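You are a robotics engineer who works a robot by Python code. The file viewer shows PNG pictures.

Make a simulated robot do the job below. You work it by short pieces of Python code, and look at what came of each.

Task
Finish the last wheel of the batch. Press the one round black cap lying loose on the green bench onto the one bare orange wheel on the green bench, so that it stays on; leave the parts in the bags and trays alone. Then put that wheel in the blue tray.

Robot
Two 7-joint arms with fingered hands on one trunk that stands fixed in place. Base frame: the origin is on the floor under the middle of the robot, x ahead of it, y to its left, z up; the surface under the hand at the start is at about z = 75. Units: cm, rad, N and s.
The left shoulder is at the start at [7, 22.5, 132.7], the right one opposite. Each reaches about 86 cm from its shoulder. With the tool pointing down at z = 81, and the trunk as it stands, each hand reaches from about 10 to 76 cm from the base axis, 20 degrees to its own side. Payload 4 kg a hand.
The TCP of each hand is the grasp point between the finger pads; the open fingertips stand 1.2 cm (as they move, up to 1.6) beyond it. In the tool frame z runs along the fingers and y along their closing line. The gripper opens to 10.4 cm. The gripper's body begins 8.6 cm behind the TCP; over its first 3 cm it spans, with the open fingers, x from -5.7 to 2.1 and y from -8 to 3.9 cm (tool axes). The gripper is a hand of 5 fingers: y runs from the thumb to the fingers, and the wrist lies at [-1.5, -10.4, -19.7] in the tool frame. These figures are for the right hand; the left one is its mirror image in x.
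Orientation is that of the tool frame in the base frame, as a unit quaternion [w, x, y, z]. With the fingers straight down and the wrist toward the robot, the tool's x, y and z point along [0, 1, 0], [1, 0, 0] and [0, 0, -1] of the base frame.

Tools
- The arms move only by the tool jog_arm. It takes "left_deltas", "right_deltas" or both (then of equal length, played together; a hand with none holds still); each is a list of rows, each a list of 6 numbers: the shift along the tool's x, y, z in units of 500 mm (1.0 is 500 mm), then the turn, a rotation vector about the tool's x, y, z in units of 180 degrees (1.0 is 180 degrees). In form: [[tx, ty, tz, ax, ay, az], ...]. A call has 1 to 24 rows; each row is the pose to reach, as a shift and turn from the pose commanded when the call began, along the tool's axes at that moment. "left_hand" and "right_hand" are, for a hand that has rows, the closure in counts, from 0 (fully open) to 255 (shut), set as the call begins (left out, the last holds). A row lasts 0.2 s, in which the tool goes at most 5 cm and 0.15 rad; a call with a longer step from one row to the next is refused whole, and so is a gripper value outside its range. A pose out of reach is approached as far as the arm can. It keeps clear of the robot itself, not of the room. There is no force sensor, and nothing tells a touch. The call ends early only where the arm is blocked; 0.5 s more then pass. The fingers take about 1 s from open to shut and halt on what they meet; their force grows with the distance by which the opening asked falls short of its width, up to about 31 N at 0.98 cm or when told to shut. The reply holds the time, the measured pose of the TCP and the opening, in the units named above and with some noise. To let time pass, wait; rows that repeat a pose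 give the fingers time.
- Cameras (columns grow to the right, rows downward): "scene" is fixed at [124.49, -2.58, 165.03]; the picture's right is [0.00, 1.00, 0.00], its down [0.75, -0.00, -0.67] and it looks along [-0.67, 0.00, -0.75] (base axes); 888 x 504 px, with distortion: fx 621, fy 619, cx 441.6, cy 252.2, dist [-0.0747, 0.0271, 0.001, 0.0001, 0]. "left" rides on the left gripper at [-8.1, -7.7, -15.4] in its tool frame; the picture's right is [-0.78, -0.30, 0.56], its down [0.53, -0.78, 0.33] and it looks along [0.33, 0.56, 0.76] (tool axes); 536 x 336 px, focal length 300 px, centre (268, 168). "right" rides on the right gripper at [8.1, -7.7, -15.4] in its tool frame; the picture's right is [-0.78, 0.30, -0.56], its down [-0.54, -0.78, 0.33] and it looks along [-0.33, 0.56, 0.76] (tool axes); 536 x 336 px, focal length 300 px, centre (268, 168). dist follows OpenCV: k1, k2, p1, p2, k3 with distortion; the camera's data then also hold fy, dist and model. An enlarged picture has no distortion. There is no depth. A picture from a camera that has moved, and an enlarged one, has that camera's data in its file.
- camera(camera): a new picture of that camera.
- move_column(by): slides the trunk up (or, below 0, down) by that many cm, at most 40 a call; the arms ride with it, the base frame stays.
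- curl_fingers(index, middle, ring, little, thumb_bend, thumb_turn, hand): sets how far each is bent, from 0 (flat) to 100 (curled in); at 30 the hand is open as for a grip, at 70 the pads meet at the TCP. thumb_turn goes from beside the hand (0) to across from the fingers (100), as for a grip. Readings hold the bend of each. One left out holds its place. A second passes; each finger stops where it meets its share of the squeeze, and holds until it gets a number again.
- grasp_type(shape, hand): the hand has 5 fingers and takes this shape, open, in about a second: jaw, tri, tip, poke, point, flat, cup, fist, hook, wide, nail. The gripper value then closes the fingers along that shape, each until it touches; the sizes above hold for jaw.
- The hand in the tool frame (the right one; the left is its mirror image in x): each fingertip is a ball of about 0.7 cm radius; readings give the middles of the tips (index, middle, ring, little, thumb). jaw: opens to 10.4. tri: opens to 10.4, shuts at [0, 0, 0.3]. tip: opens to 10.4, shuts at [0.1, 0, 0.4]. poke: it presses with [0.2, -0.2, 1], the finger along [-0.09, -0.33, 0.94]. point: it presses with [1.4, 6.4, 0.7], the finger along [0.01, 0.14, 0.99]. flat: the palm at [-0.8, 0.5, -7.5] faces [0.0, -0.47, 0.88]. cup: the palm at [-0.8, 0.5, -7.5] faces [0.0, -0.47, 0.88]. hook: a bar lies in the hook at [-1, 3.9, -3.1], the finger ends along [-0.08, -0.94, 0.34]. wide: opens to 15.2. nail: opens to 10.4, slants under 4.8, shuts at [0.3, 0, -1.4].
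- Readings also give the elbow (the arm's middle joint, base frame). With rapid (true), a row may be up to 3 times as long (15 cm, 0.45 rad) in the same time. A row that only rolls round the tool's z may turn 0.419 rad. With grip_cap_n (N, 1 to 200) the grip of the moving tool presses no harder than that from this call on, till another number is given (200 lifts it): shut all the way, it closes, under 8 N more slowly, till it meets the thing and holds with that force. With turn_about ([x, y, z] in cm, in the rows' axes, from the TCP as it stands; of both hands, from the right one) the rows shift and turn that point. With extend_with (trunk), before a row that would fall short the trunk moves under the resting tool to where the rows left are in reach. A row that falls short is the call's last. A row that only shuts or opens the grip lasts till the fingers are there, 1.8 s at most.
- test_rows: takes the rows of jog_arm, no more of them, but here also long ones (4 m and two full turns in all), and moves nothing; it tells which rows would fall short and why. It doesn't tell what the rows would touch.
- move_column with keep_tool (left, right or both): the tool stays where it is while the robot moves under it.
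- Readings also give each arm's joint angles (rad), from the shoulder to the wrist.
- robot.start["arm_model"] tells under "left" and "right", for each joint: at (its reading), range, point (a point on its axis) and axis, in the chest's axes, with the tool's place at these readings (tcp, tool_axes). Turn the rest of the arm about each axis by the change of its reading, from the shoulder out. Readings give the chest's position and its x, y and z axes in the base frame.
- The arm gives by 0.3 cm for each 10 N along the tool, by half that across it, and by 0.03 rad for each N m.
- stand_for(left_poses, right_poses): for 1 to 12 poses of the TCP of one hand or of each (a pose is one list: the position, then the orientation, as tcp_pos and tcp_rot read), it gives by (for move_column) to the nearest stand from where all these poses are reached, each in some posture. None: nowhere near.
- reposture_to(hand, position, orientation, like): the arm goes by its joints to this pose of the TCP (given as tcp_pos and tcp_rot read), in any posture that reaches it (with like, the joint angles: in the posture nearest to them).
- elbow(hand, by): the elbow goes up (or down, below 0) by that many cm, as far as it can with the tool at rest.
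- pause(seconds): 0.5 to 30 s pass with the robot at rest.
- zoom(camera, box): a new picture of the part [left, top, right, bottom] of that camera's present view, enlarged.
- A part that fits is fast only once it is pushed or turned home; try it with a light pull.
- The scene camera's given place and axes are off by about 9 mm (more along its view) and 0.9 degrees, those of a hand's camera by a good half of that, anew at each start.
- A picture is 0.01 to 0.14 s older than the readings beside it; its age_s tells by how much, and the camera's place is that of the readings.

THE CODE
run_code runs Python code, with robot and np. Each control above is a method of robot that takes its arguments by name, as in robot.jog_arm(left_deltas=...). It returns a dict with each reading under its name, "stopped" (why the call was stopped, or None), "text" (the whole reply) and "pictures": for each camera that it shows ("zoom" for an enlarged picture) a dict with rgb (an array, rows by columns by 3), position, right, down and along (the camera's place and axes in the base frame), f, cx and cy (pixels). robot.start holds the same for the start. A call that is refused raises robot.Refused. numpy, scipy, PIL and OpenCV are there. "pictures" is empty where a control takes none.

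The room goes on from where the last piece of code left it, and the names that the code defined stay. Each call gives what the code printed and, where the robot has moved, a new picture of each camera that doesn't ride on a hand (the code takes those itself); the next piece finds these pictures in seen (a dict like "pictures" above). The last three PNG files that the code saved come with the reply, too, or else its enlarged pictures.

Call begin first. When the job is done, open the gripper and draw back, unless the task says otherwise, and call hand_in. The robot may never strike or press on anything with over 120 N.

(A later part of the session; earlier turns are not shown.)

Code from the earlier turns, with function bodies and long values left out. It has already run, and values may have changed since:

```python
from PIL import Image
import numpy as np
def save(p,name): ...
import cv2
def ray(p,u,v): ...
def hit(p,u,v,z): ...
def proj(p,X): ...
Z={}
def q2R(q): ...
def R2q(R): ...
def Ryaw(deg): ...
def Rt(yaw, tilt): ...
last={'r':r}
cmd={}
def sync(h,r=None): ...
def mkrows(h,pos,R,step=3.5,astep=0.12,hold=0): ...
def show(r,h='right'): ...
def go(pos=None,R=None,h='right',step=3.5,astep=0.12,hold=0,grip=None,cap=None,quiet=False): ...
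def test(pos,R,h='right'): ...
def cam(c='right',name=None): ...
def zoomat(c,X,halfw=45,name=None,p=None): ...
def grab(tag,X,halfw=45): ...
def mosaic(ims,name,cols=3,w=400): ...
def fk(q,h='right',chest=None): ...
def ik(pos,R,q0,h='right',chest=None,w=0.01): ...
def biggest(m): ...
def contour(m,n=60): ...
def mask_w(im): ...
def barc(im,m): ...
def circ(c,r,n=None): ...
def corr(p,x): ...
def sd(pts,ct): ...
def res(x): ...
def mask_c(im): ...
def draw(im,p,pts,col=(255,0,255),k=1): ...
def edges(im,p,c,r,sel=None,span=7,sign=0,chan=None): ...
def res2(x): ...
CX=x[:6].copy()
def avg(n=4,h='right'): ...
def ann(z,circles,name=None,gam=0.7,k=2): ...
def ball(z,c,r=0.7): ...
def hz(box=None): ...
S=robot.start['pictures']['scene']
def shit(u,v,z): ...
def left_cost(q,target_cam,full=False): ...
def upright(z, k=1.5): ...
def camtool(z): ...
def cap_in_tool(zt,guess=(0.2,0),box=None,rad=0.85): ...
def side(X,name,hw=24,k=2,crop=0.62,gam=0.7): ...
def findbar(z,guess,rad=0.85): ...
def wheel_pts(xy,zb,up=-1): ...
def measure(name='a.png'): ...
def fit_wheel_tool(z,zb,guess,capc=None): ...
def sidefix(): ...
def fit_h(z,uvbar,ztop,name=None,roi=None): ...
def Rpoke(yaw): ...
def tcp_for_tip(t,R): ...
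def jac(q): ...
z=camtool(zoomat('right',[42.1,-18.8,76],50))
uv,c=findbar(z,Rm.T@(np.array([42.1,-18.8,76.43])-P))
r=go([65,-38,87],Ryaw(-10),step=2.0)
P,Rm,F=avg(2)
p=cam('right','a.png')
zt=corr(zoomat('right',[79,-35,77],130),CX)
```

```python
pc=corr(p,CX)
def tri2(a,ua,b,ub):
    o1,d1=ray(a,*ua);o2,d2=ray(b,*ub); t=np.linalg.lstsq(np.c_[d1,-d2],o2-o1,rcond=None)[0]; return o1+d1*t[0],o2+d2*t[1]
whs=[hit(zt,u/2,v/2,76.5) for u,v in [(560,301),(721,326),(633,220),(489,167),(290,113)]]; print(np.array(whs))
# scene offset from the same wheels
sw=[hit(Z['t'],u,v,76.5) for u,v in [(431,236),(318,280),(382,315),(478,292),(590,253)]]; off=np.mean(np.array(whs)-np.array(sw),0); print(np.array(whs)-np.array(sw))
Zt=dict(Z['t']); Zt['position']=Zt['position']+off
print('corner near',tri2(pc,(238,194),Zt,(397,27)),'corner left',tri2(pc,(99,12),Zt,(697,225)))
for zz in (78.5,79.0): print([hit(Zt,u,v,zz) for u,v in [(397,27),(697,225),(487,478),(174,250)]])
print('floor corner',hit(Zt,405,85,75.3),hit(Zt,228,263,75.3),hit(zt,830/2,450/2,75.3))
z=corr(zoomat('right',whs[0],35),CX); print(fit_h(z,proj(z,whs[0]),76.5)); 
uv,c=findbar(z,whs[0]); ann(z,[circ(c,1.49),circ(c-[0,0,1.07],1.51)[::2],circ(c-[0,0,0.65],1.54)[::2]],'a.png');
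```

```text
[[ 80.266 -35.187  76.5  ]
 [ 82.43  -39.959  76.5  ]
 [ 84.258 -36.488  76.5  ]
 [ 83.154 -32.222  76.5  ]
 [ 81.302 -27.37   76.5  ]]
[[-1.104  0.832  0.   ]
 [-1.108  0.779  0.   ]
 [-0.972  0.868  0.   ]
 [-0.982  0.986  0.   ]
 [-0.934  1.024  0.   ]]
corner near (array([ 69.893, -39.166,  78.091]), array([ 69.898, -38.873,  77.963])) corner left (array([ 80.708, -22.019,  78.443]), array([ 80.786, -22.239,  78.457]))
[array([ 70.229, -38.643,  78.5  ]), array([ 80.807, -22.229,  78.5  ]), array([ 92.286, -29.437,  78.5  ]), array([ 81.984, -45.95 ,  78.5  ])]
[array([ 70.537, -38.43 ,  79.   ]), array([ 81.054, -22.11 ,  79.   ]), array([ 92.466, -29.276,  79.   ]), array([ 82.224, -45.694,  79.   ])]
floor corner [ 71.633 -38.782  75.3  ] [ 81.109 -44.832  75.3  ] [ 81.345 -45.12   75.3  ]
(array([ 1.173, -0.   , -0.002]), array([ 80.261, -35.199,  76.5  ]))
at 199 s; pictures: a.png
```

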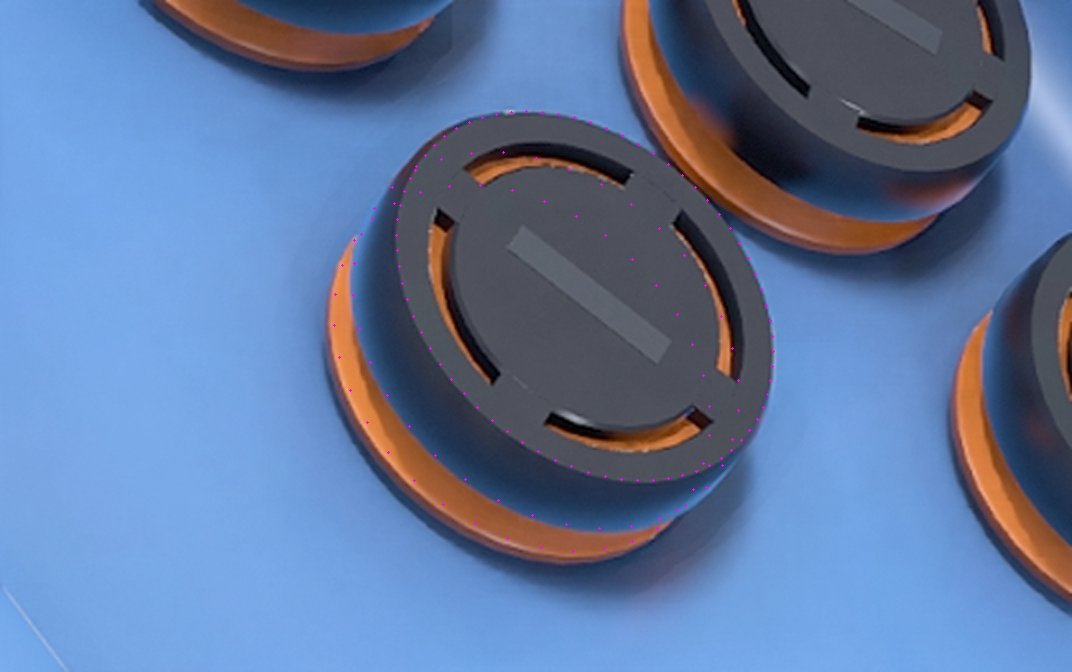

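```python
T=np.array([77.15,-38.4,76.75]); RT=Ryaw(-32)
print(robot.stand_for(right_poses=[list(map(float,T))+R2q(RT),list(map(float,T+[0,0,5]))+R2q(RT)])['text'])
qn=np.array(last['r']['right_joint angles'])
for dz in [0,-5,-8,-12]:
    ch=np.array(last['r']['chest position'])+[0,0,dz]
    for zz in [0,5,8]:
        q,e=ik(T+[0,0,zz],RT,qn,chest=ch); print(dz,zz,q,round(e,2),fk(q,chest=ch)[2][3])
print(last['r']['left_joint angles'],last['r']['left_elbow'])
```

```text
by: None
0 0 [ 1.176  0.339 -0.758  0.449  0.43  -0.96   0.677] 0.0 [ 36.717 -32.118 100.127]
0 5 [ 1.199  0.391 -0.74   0.598  0.433 -1.102  0.677] 0.0 [ 36.441 -33.789 101.037]
0 8 [ 1.229  0.408 -0.733  0.647  0.441 -1.17   0.668] 0.0 [ 36.536 -34.329 102.001]
-5 0 [ 1.199  0.391 -0.74   0.598  0.433 -1.102  0.677] 0.0 [ 36.441 -33.789  96.037]
-5 5 [ 1.254  0.416 -0.73   0.668  0.446 -1.21   0.66 ] 0.0 [ 36.662 -34.56   97.765]
-5 8 [ 1.297  0.422 -0.728  0.684  0.455 -1.263  0.644] 0.0 [ 36.917 -34.74   99.071]
-8 0 [ 1.229  0.408 -0.733  0.647  0.441 -1.17   0.668] 0.0 [ 36.536 -34.329  94.001]
-8 5 [ 1.297  0.422 -0.728  0.684  0.455 -1.263  0.644] 0.0 [ 36.917 -34.74   96.071]
-8 8 [ 1.347  0.421 -0.728  0.684  0.463 -1.309  0.626] 0.0 [ 37.222 -34.733  97.564]
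-12 0 [ 1.282  0.42  -0.728  0.681  0.452 -1.246  0.65 ] 0.0 [ 36.825 -34.701  91.615]
-12 5 [ 1.365  0.42  -0.728  0.68   0.466 -1.323  0.619] 0.0 [ 37.33  -34.69   94.104]
-12 8 [ 1.423  0.412 -0.73   0.657  0.472 -1.359  0.597] 0.0 [ 37.658 -34.432  95.858]
[0.648, 1.143, -0.744, 2.222, 1.951, -0.482, -1.292] [17.3, 51.72, 100.18]
at 199 s; pictures: scene
```

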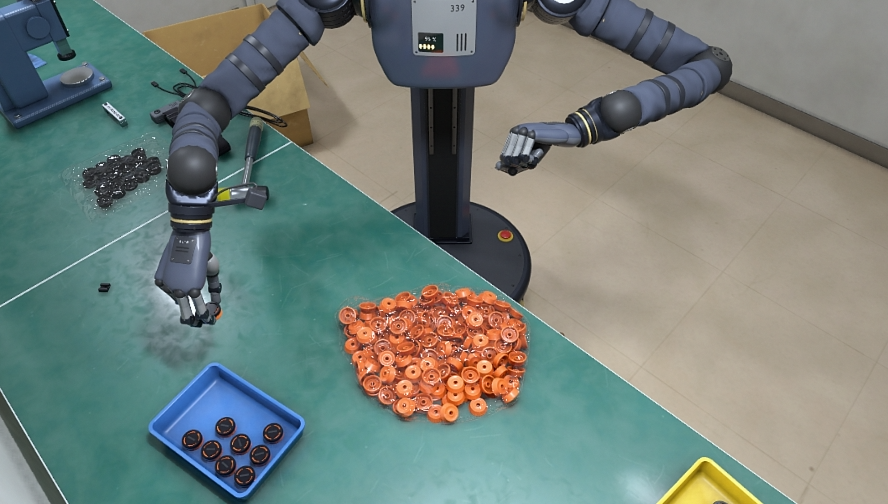

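```python
r=robot.move_column(by=-9,keep_tool='both'); last['r']=r; show(r); show(r,'left'); print(r['right_elbow'],r['left_elbow'],r['chest position'])
test(T+[0,0,6],RT); test(T,RT)
```

```text
right pos [65.02, -37.83, 87.12] cmd [ 65. -38.  87.] roterr [0.003 0.003 0.   ] open 2.26 stopped None t 201.3
left pos [45.86, 9.98, 96.22] cmd [45.92  9.97 95.99] roterr [0.001 0.    0.001] open 0.02 stopped None t 201.3
[28.65, -45.5, 91.93] [19.17, 52.06, 94.31] [0.02, 0.03, 102.12]
every row is in reach
right fingertips at the last pose, as now bent (base frame): [[79.1, -38.5, 82.5], [78.2, -40.1, 82.6], [75.5, -40.2, 89.5], [74.7, -41.1, 89.9], [75.5, -37.1, 82.6]]
every row is in reach
right fingertips at the last pose, as now bent (base frame): [[79.1, -38.5, 76.5], [78.2, -40.1, 76.6], [75.5, -40.2, 83.5], [74.7, -41.1, 83.9], [75.5, -37.1, 76.6]]
at 201 s; pictures: scene
```

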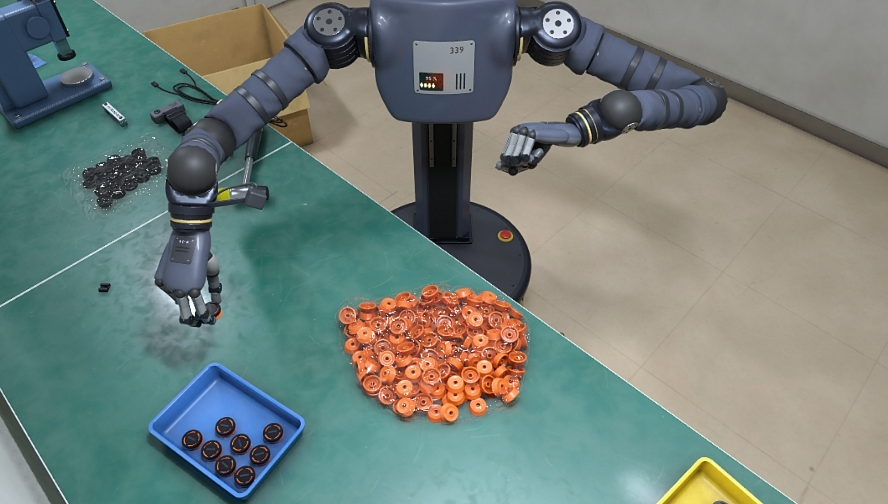

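```python
r=go(T+[0,0,6],RT,step=1.5,astep=0.08); print(r['right_elbow'],r['right_joint angles'],r['right_fingertips'])
P,Rm,F=avg(3)
z=corr(hz([90,90,370,266]),CX)
ann(z,[circ([T[0],T[1],75.3],1.5),circ(whs[0],1.49),circ(whs[1],1.49)],'a.png',gam=0.9)
zoomat('scene',[79,-38,79],90,'b.png');
```

```text
right pos [77.06, -38.05, 83.01] cmd [ 77.15 -38.4   82.75] roterr [ 0.001 -0.002 -0.   ] open 2.26 stopped None t 203.6
[37.15, -34.5, 95.85] [1.323, 0.414, -0.702, 0.691, 0.435, -1.302, 0.63] [[0.79, 1.82, 0.4], [-0.96, 1.82, 0.25], [-2.51, -0.41, -6.59], [-3.75, -0.62, -7.04], [-0.01, -1.95, 0.29]]
at 205 s; pictures: scene, a.png, b.png
```

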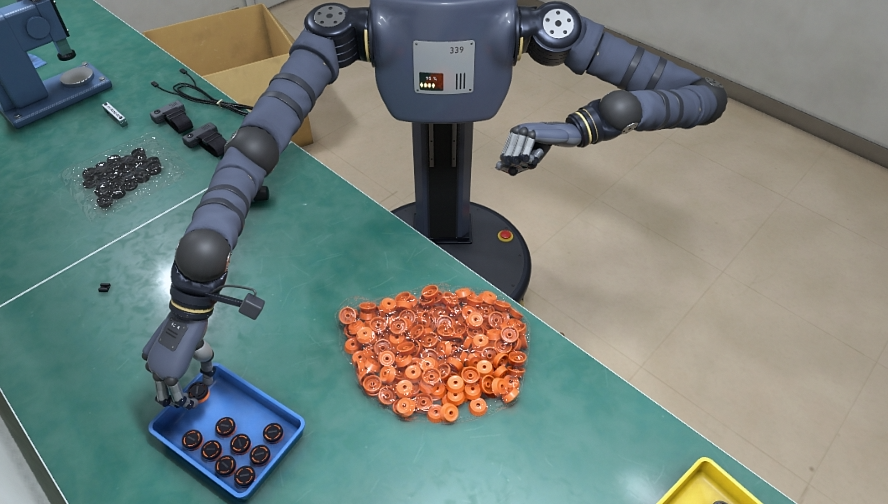

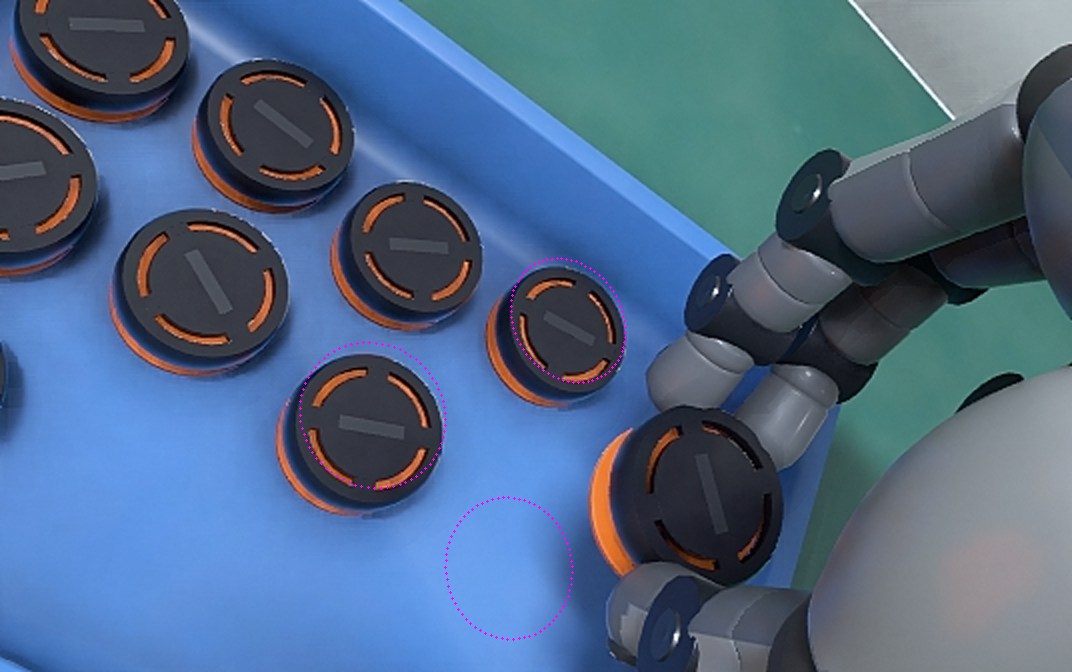

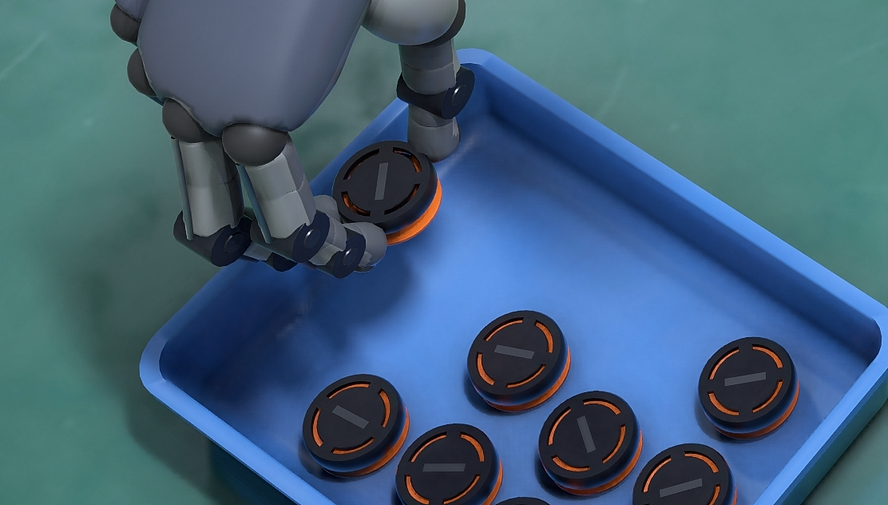

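```python
for a,b in [((560,301),(372,427)),((721,326),(569,329)),((633,220),(419,246)),((489,167),(209,282))]:
    print(tri2(zt,np.array(a)/2,z,np.array(b)/2))
zc_=camtool(hz([215,170,335,250]))
uv,c=findbar(zc_,[0,-0.05,-0.2]); print('cap in tool if z=-0.2',c,'if z=0.05',hit(zc_,*uv,0.05),'if -0.4',hit(zc_,*uv,-0.4))
r=go(T+[0,-0.1,1.1],step=0.8); print(r['right_fingertips'])
P,Rm,F=avg(2)
z=corr(hz([150,110,390,290]),CX)
ann(z,[],'a.png',gam=0.9)
zoomat('scene',[78,-38.5,78],60,'b.png');
```

```text
(array([ 79.953, -35.089,  76.871]), array([ 79.93 , -34.972,  76.82 ]))
(array([ 82.135, -39.816,  76.818]), array([ 82.113, -39.737,  76.763]))
(array([ 83.818, -36.349,  76.941]), array([ 83.799, -36.269,  76.897]))
(array([ 82.782, -32.164,  76.89 ]), array([ 82.76 , -32.036,  76.85 ]))
cap in tool if z=-0.2 [-0.069 -0.021 -0.2  ] if z=0.05 [-0.209  0.113  0.05 ] if -0.4 [ 0.042 -0.128 -0.4  ]
right pos [77.11, -38.4, 77.96] cmd [ 77.15 -38.5   77.85] roterr [-0.001 -0.003 -0.   ] open 2.2 stopped None t 207.1
[[0.79, 1.82, 0.4], [-0.85, 1.88, 0.47], [-2.51, -0.41, -6.59], [-3.75, -0.62, -7.04], [-0.01, -1.95, 0.29]]
at 208 s; pictures: scene, a.png, b.png
```

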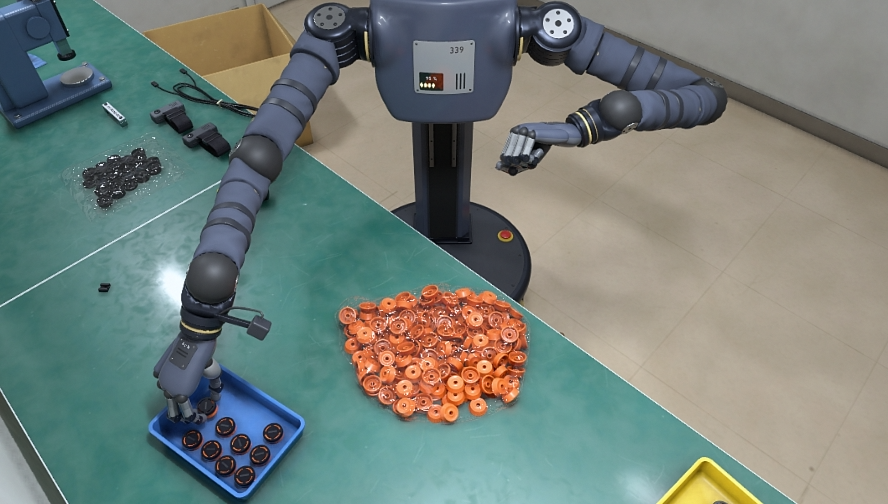

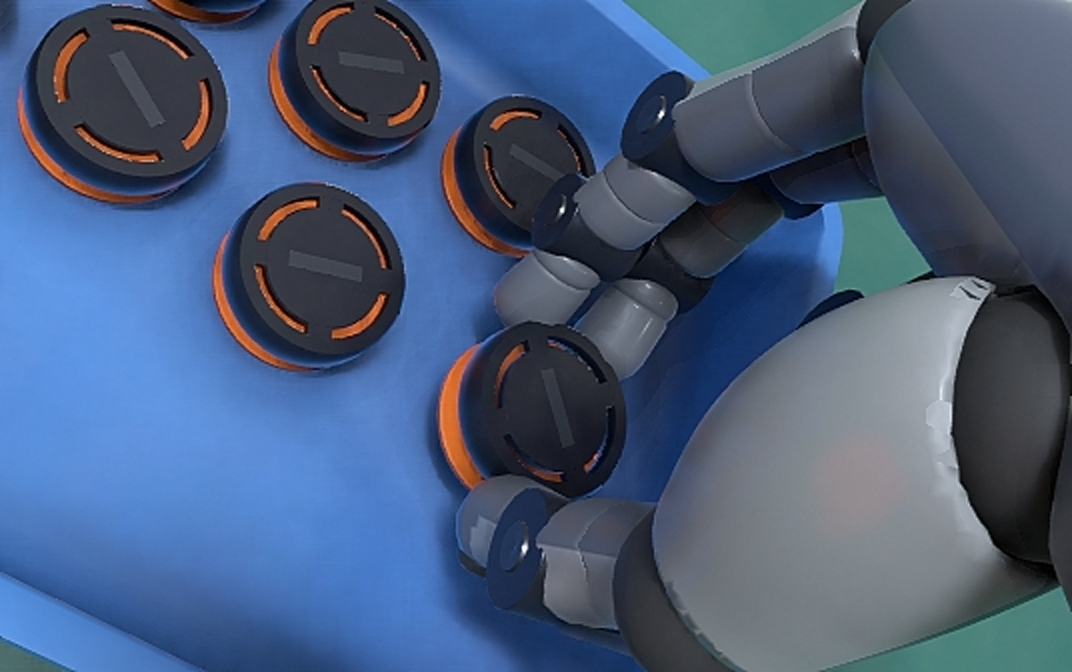

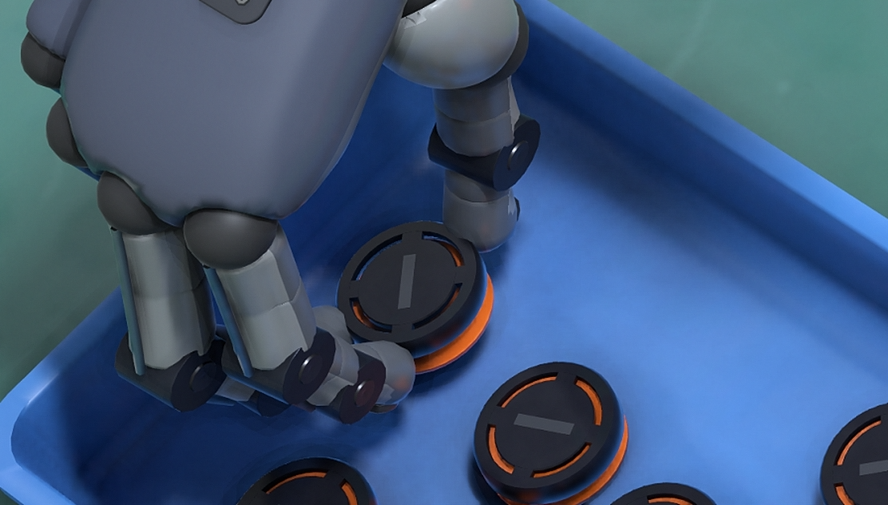

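```python
T2=T+[-0.34,0.11,0]
ims=[]
for zz in [77.1,76.8,76.55]:
    r=go([T2[0],T2[1],zz],step=0.3,hold=1); P,Rm,F=avg(2)
    z2=camtool(hz([200,130,350,250])); uv,c=findbar(z2,[-0.07,-0.02,-0.2])
    w1=Rm.T@(np.array([79.95,-35.05,76.8])-P)
    z3=camtool(hz([170,130,300,230])); uv1,c1=findbar(z3,w1)
    print(zz,P,'mine',uv,'ref wheel',uv1,F[[0,1,4]].ravel())
    ims.append(zoomat('scene',[78,-38.8,77],35)['rgb'])
mosaic(ims,'a.png',cols=2,w=600)
```

```text
right pos [76.75, -38.2, 77.25] cmd [ 76.81 -38.29  77.1 ] roterr [-0.001 -0.003 -0.   ] open 2.2 stopped None t 209.1
77.1 [ 76.765 -38.2    77.28 ] mine [270.069 250.5  ] ref wheel [220.48  138.553] [ 0.79  1.82  0.4  -0.85  1.88  0.47 -0.01 -1.95  0.29]
right pos [76.83, -38.04, 76.9] cmd [ 76.81 -38.29  76.8 ] roterr [-0.001 -0.003 -0.   ] open 2.17 stopped None t 210.8
76.8 [ 76.82  -38.035  76.9  ] mine [268.584 247.78 ] ref wheel [229.134 134.419] [ 1.02  1.88  0.52 -0.92  1.88  0.25  0.1  -1.99  0.27]
right pos [76.79, -38.08, 76.83] cmd [ 76.81 -38.29  76.55] roterr [-0.001 -0.003 -0.   ] open 2.25 stopped None t 212.3
76.55 [ 76.78 -38.07  76.81] mine [272.569 249.864] ref wheel [232.618 133.094] [ 0.89  1.79  0.37 -0.92  1.88  0.25  0.02 -2.04  0.27]
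at 213 s; pictures: scene, a.png
```

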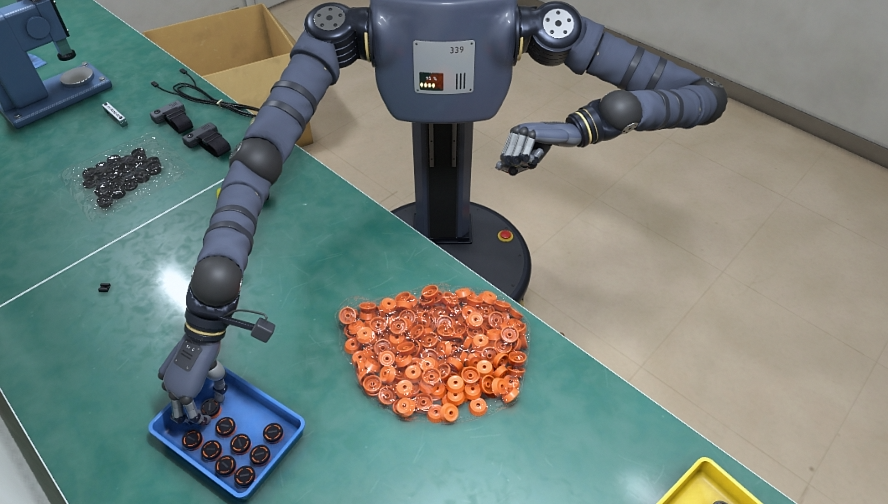

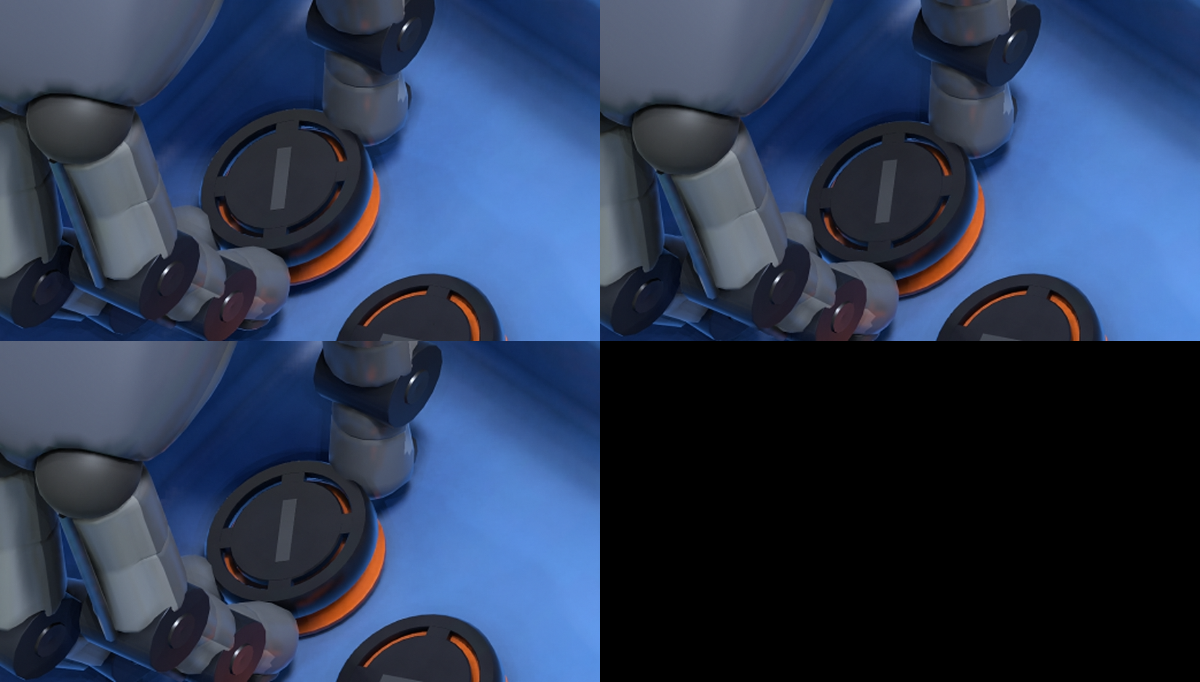

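```python
go([T2[0],T2[1],76.75],step=0.3)
r=go(grip=163,hold=4); print(r['right_fingertips'])
zoomat('scene',[78,-38.8,77],50,'a.png')
go([T2[0],T2[1],78.8],step=0.5)
go([T2[0],T2[1],85],step=1.5)
z=corr(zoomat('right',[78.5,-36.7,76.7],60),CX); ann(z,[],'b.png',gam=0.8)
```

```text
right pos [76.77, -38.12, 76.82] cmd [ 76.81 -38.29  76.75] roterr [-0.001 -0.003 -0.   ] open 2.28 stopped None t 213.8
right pos [76.83, -38.23, 76.77] cmd [ 76.81 -38.29  76.75] roterr [-0.001 -0.003 -0.   ] open 3.61 stopped None t 215.8
[[0.9, 2.62, 0.43], [-0.81, 2.62, 0.38], [-2.51, -0.75, -5.66], [-3.61, -0.75, -6.17], [0.01, -2.68, 0.29]]
right pos [76.73, -38.13, 78.87] cmd [ 76.81 -38.29  78.8 ] roterr [-0.001 -0.003 -0.   ] open 3.61 stopped None t 217.1
right pos [76.94, -38.13, 85.35] cmd [ 76.81 -38.29  85.  ] roterr [-0.001 -0.003 -0.   ] open 3.61 stopped None t 218.5
at 219 s; pictures: scene, a.png, b.png
```

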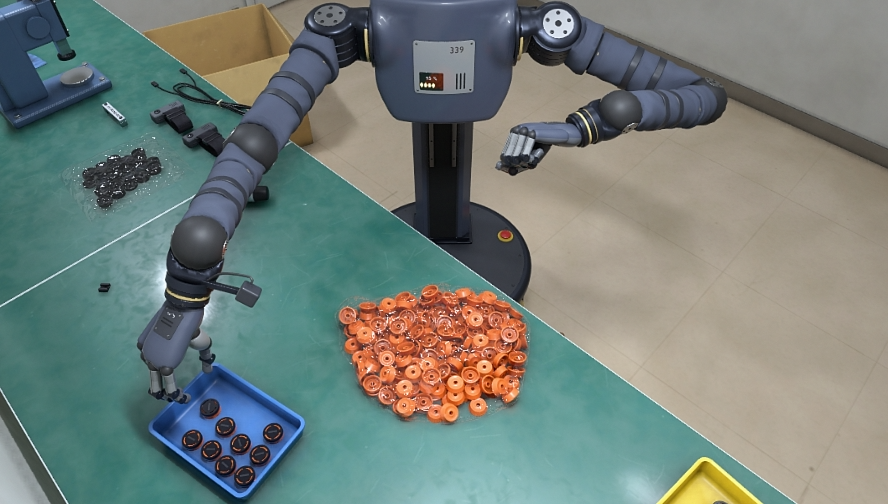

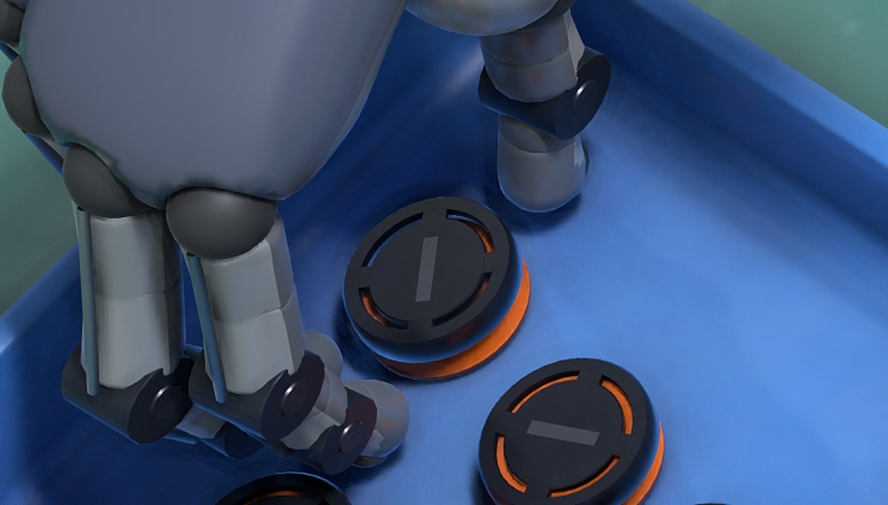

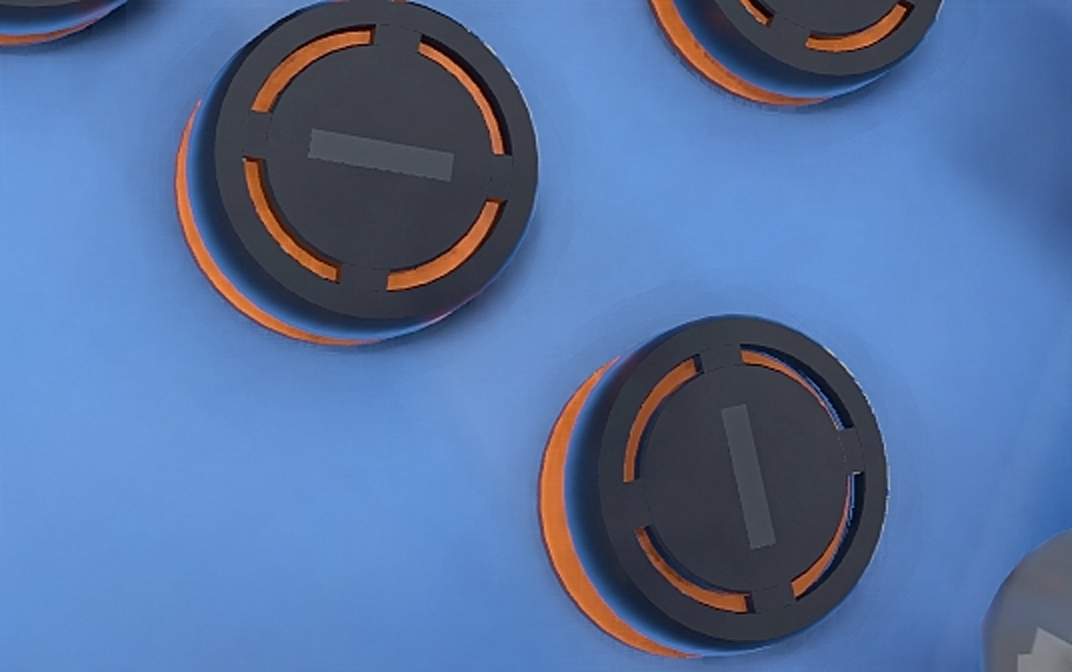

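```python
go([66,-38,90],Ryaw(-15),step=2.5)
zs=zoomat('scene',[79.5,-37.5,76.7],30,'a.png')
for X in [(77.9,-39.0,76.7),(81.2,-36.0,76.6)]:
    z=zoomat('scene',X,22); print(fit_h(z,proj(z,X),X[2]))
save(robot.zoom(camera='scene',box=[80,143,170,213])['pictures']['zoom'],'b.png')
```

```text
right pos [65.88, -37.73, 90.14] cmd [ 66. -38.  90.] roterr [-0.    -0.003 -0.002] open 3.61 stopped None t 220.0
(array([ 1.285,  0.   , -0.   ]), array([ 78.221, -39.197,  76.7  ]))
(array([ 1.074,  0.   , -0.   ]), array([ 81.379, -35.997,  76.6  ]))
at 220 s; pictures: scene, a.png, b.png
```

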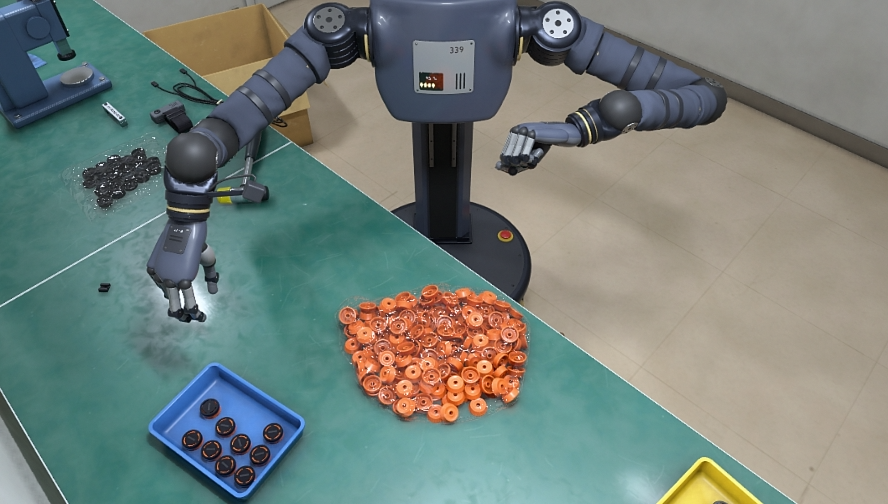

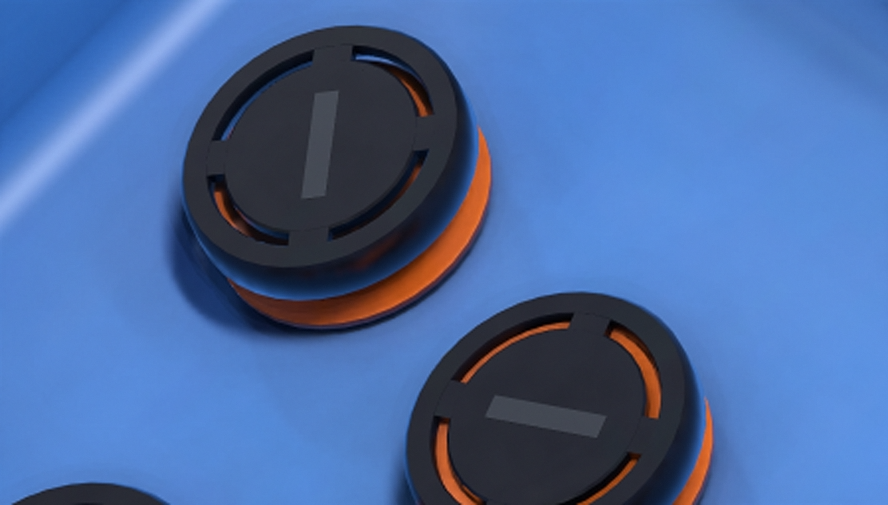

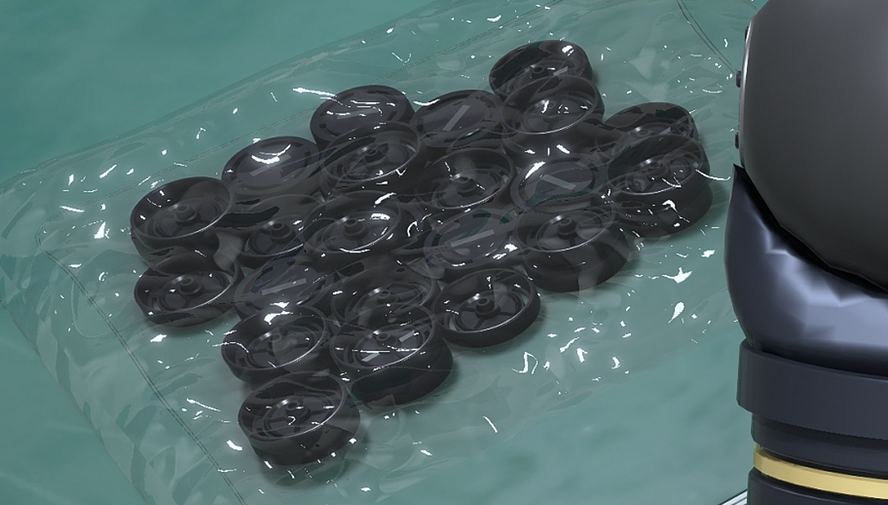

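```python
z=robot.zoom(camera='scene',box=[112,178,146,198])['pictures']['zoom']; ann(z,[],'a.png',gam=0.5,k=1)
z=robot.zoom(camera='scene',box=[80,165,114,191])['pictures']['zoom']; ann(z,[],'b.png',gam=0.5,k=1)
Xb=shit(125,185,76); print(Xb)
```

```text
[ 23.369 -70.171  76.   ]
at 220 s; pictures: a.png, b.png
```

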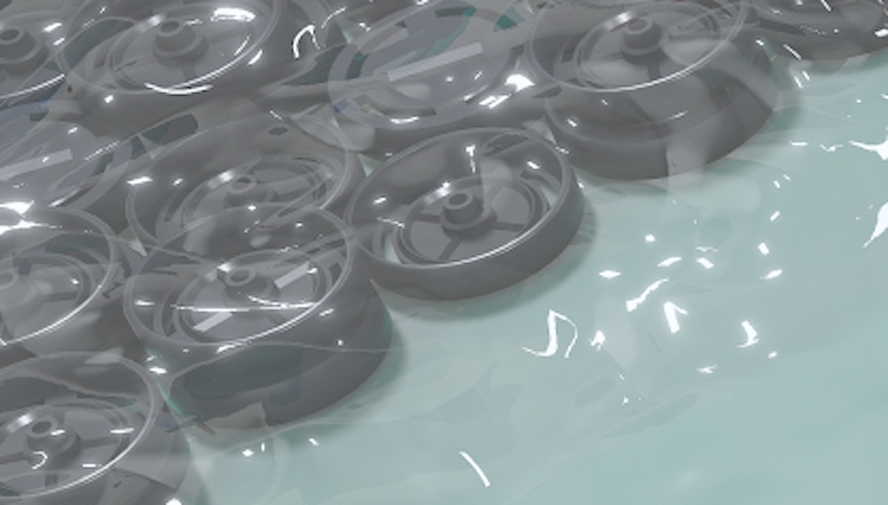

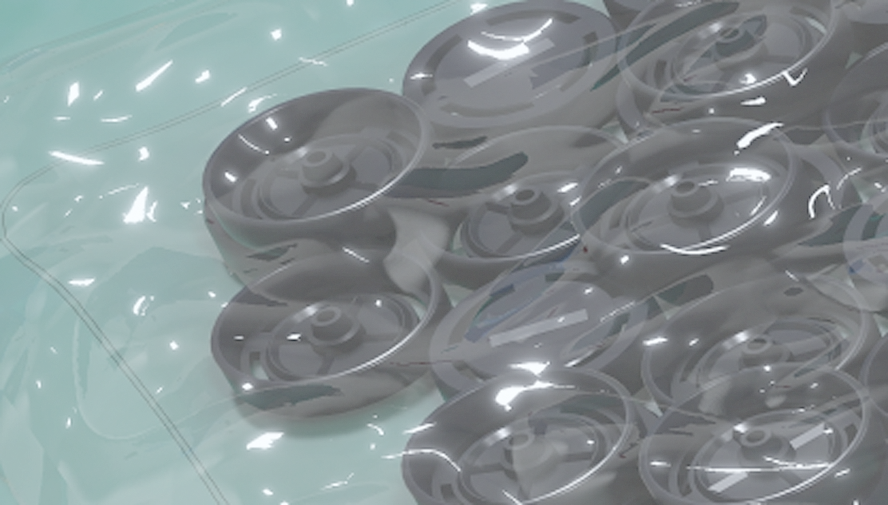

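```python
r=robot.move_column(by=15); last['r']=r; sync('left'); sync('right')
r=robot.grasp_type(shape='jaw',hand='right'); r=robot.grasp_type(shape='jaw',hand='left'); last['r']=r
go([50,-42,105],Ryaw(0),grip=0,cap=200)
go(cmd['left'][0]+[0,12,0],h='left',grip=0)
r=robot.move_column(by=15); last['r']=r; sync('left'); sync('right')
r=robot.pause(seconds=2); print(r['right_tcp_pos'],r['right_opening'],r['left_tcp_pos'],r['left_opening'])
now=cam('scene')
d=np.abs(cv2.GaussianBlur(np.asarray(now['rgb']).astype(np.float32),(0,0),1)-cv2.GaussianBlur(np.asarray(S['rgb']).astype(np.float32),(0,0),1)).max(2)
Image.fromarray(np.clip(d*4,0,255).astype(np.uint8)).save('a.png')
save(robot.zoom(camera='scene',box=[140,355,320,504])['pictures']['zoom'],'b.png')
```

```text
right pos [50.1, -41.96, 104.96] cmd [ 50. -42. 105.] roterr [-0.001 -0.001 -0.004] open 9.65 stopped None t 226.6
left pos [45.82, 22.03, 111.14] cmd [ 45.99  22.07 111.03] roterr [-0.002 -0.002 -0.   ] open 10.39 stopped None t 228.0
[50.05, -42.03, 119.99] 9.65 [45.82, 22.02, 126.16] 10.39
at 234 s; pictures: scene, a.png, b.png
```

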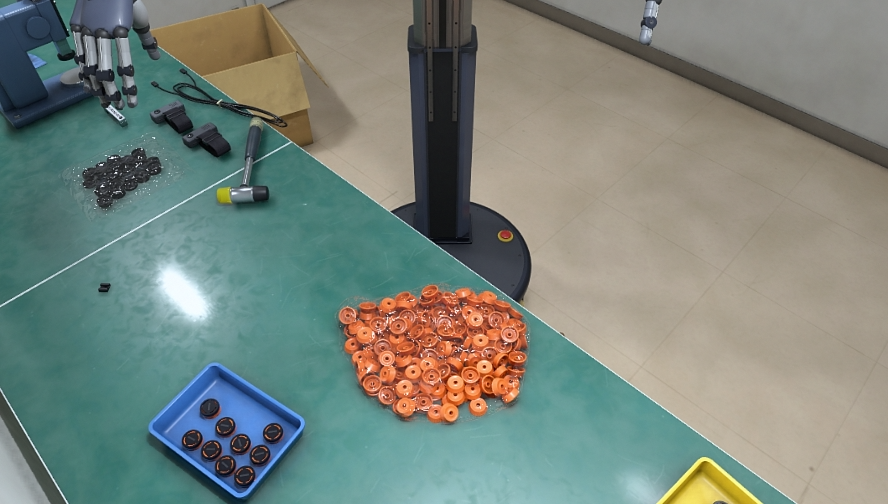

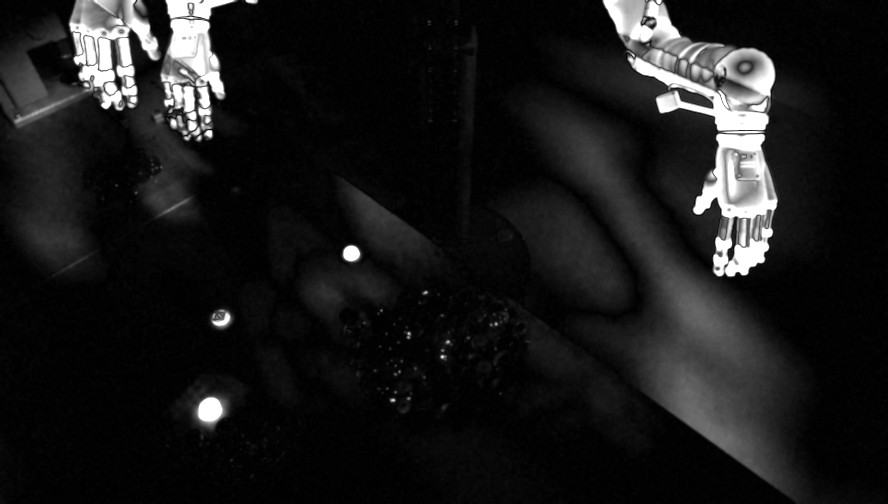

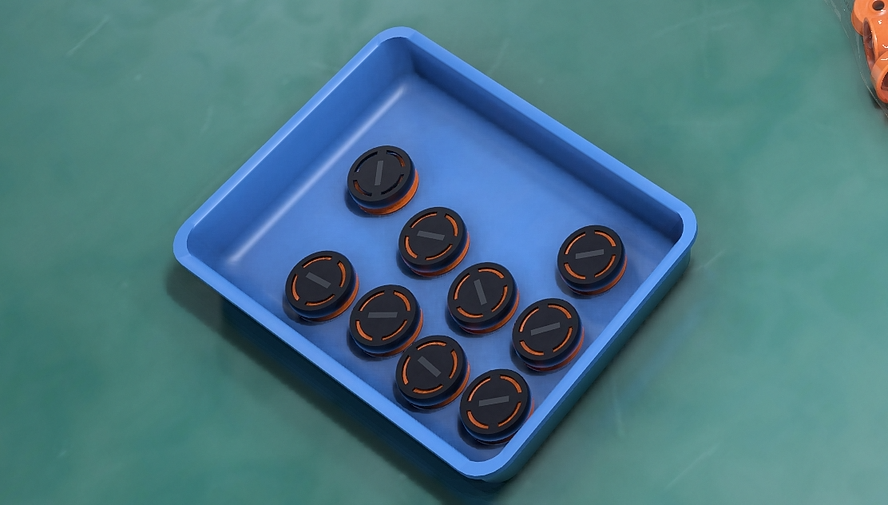

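Request:
hand_in()

```text
Handed in.
```

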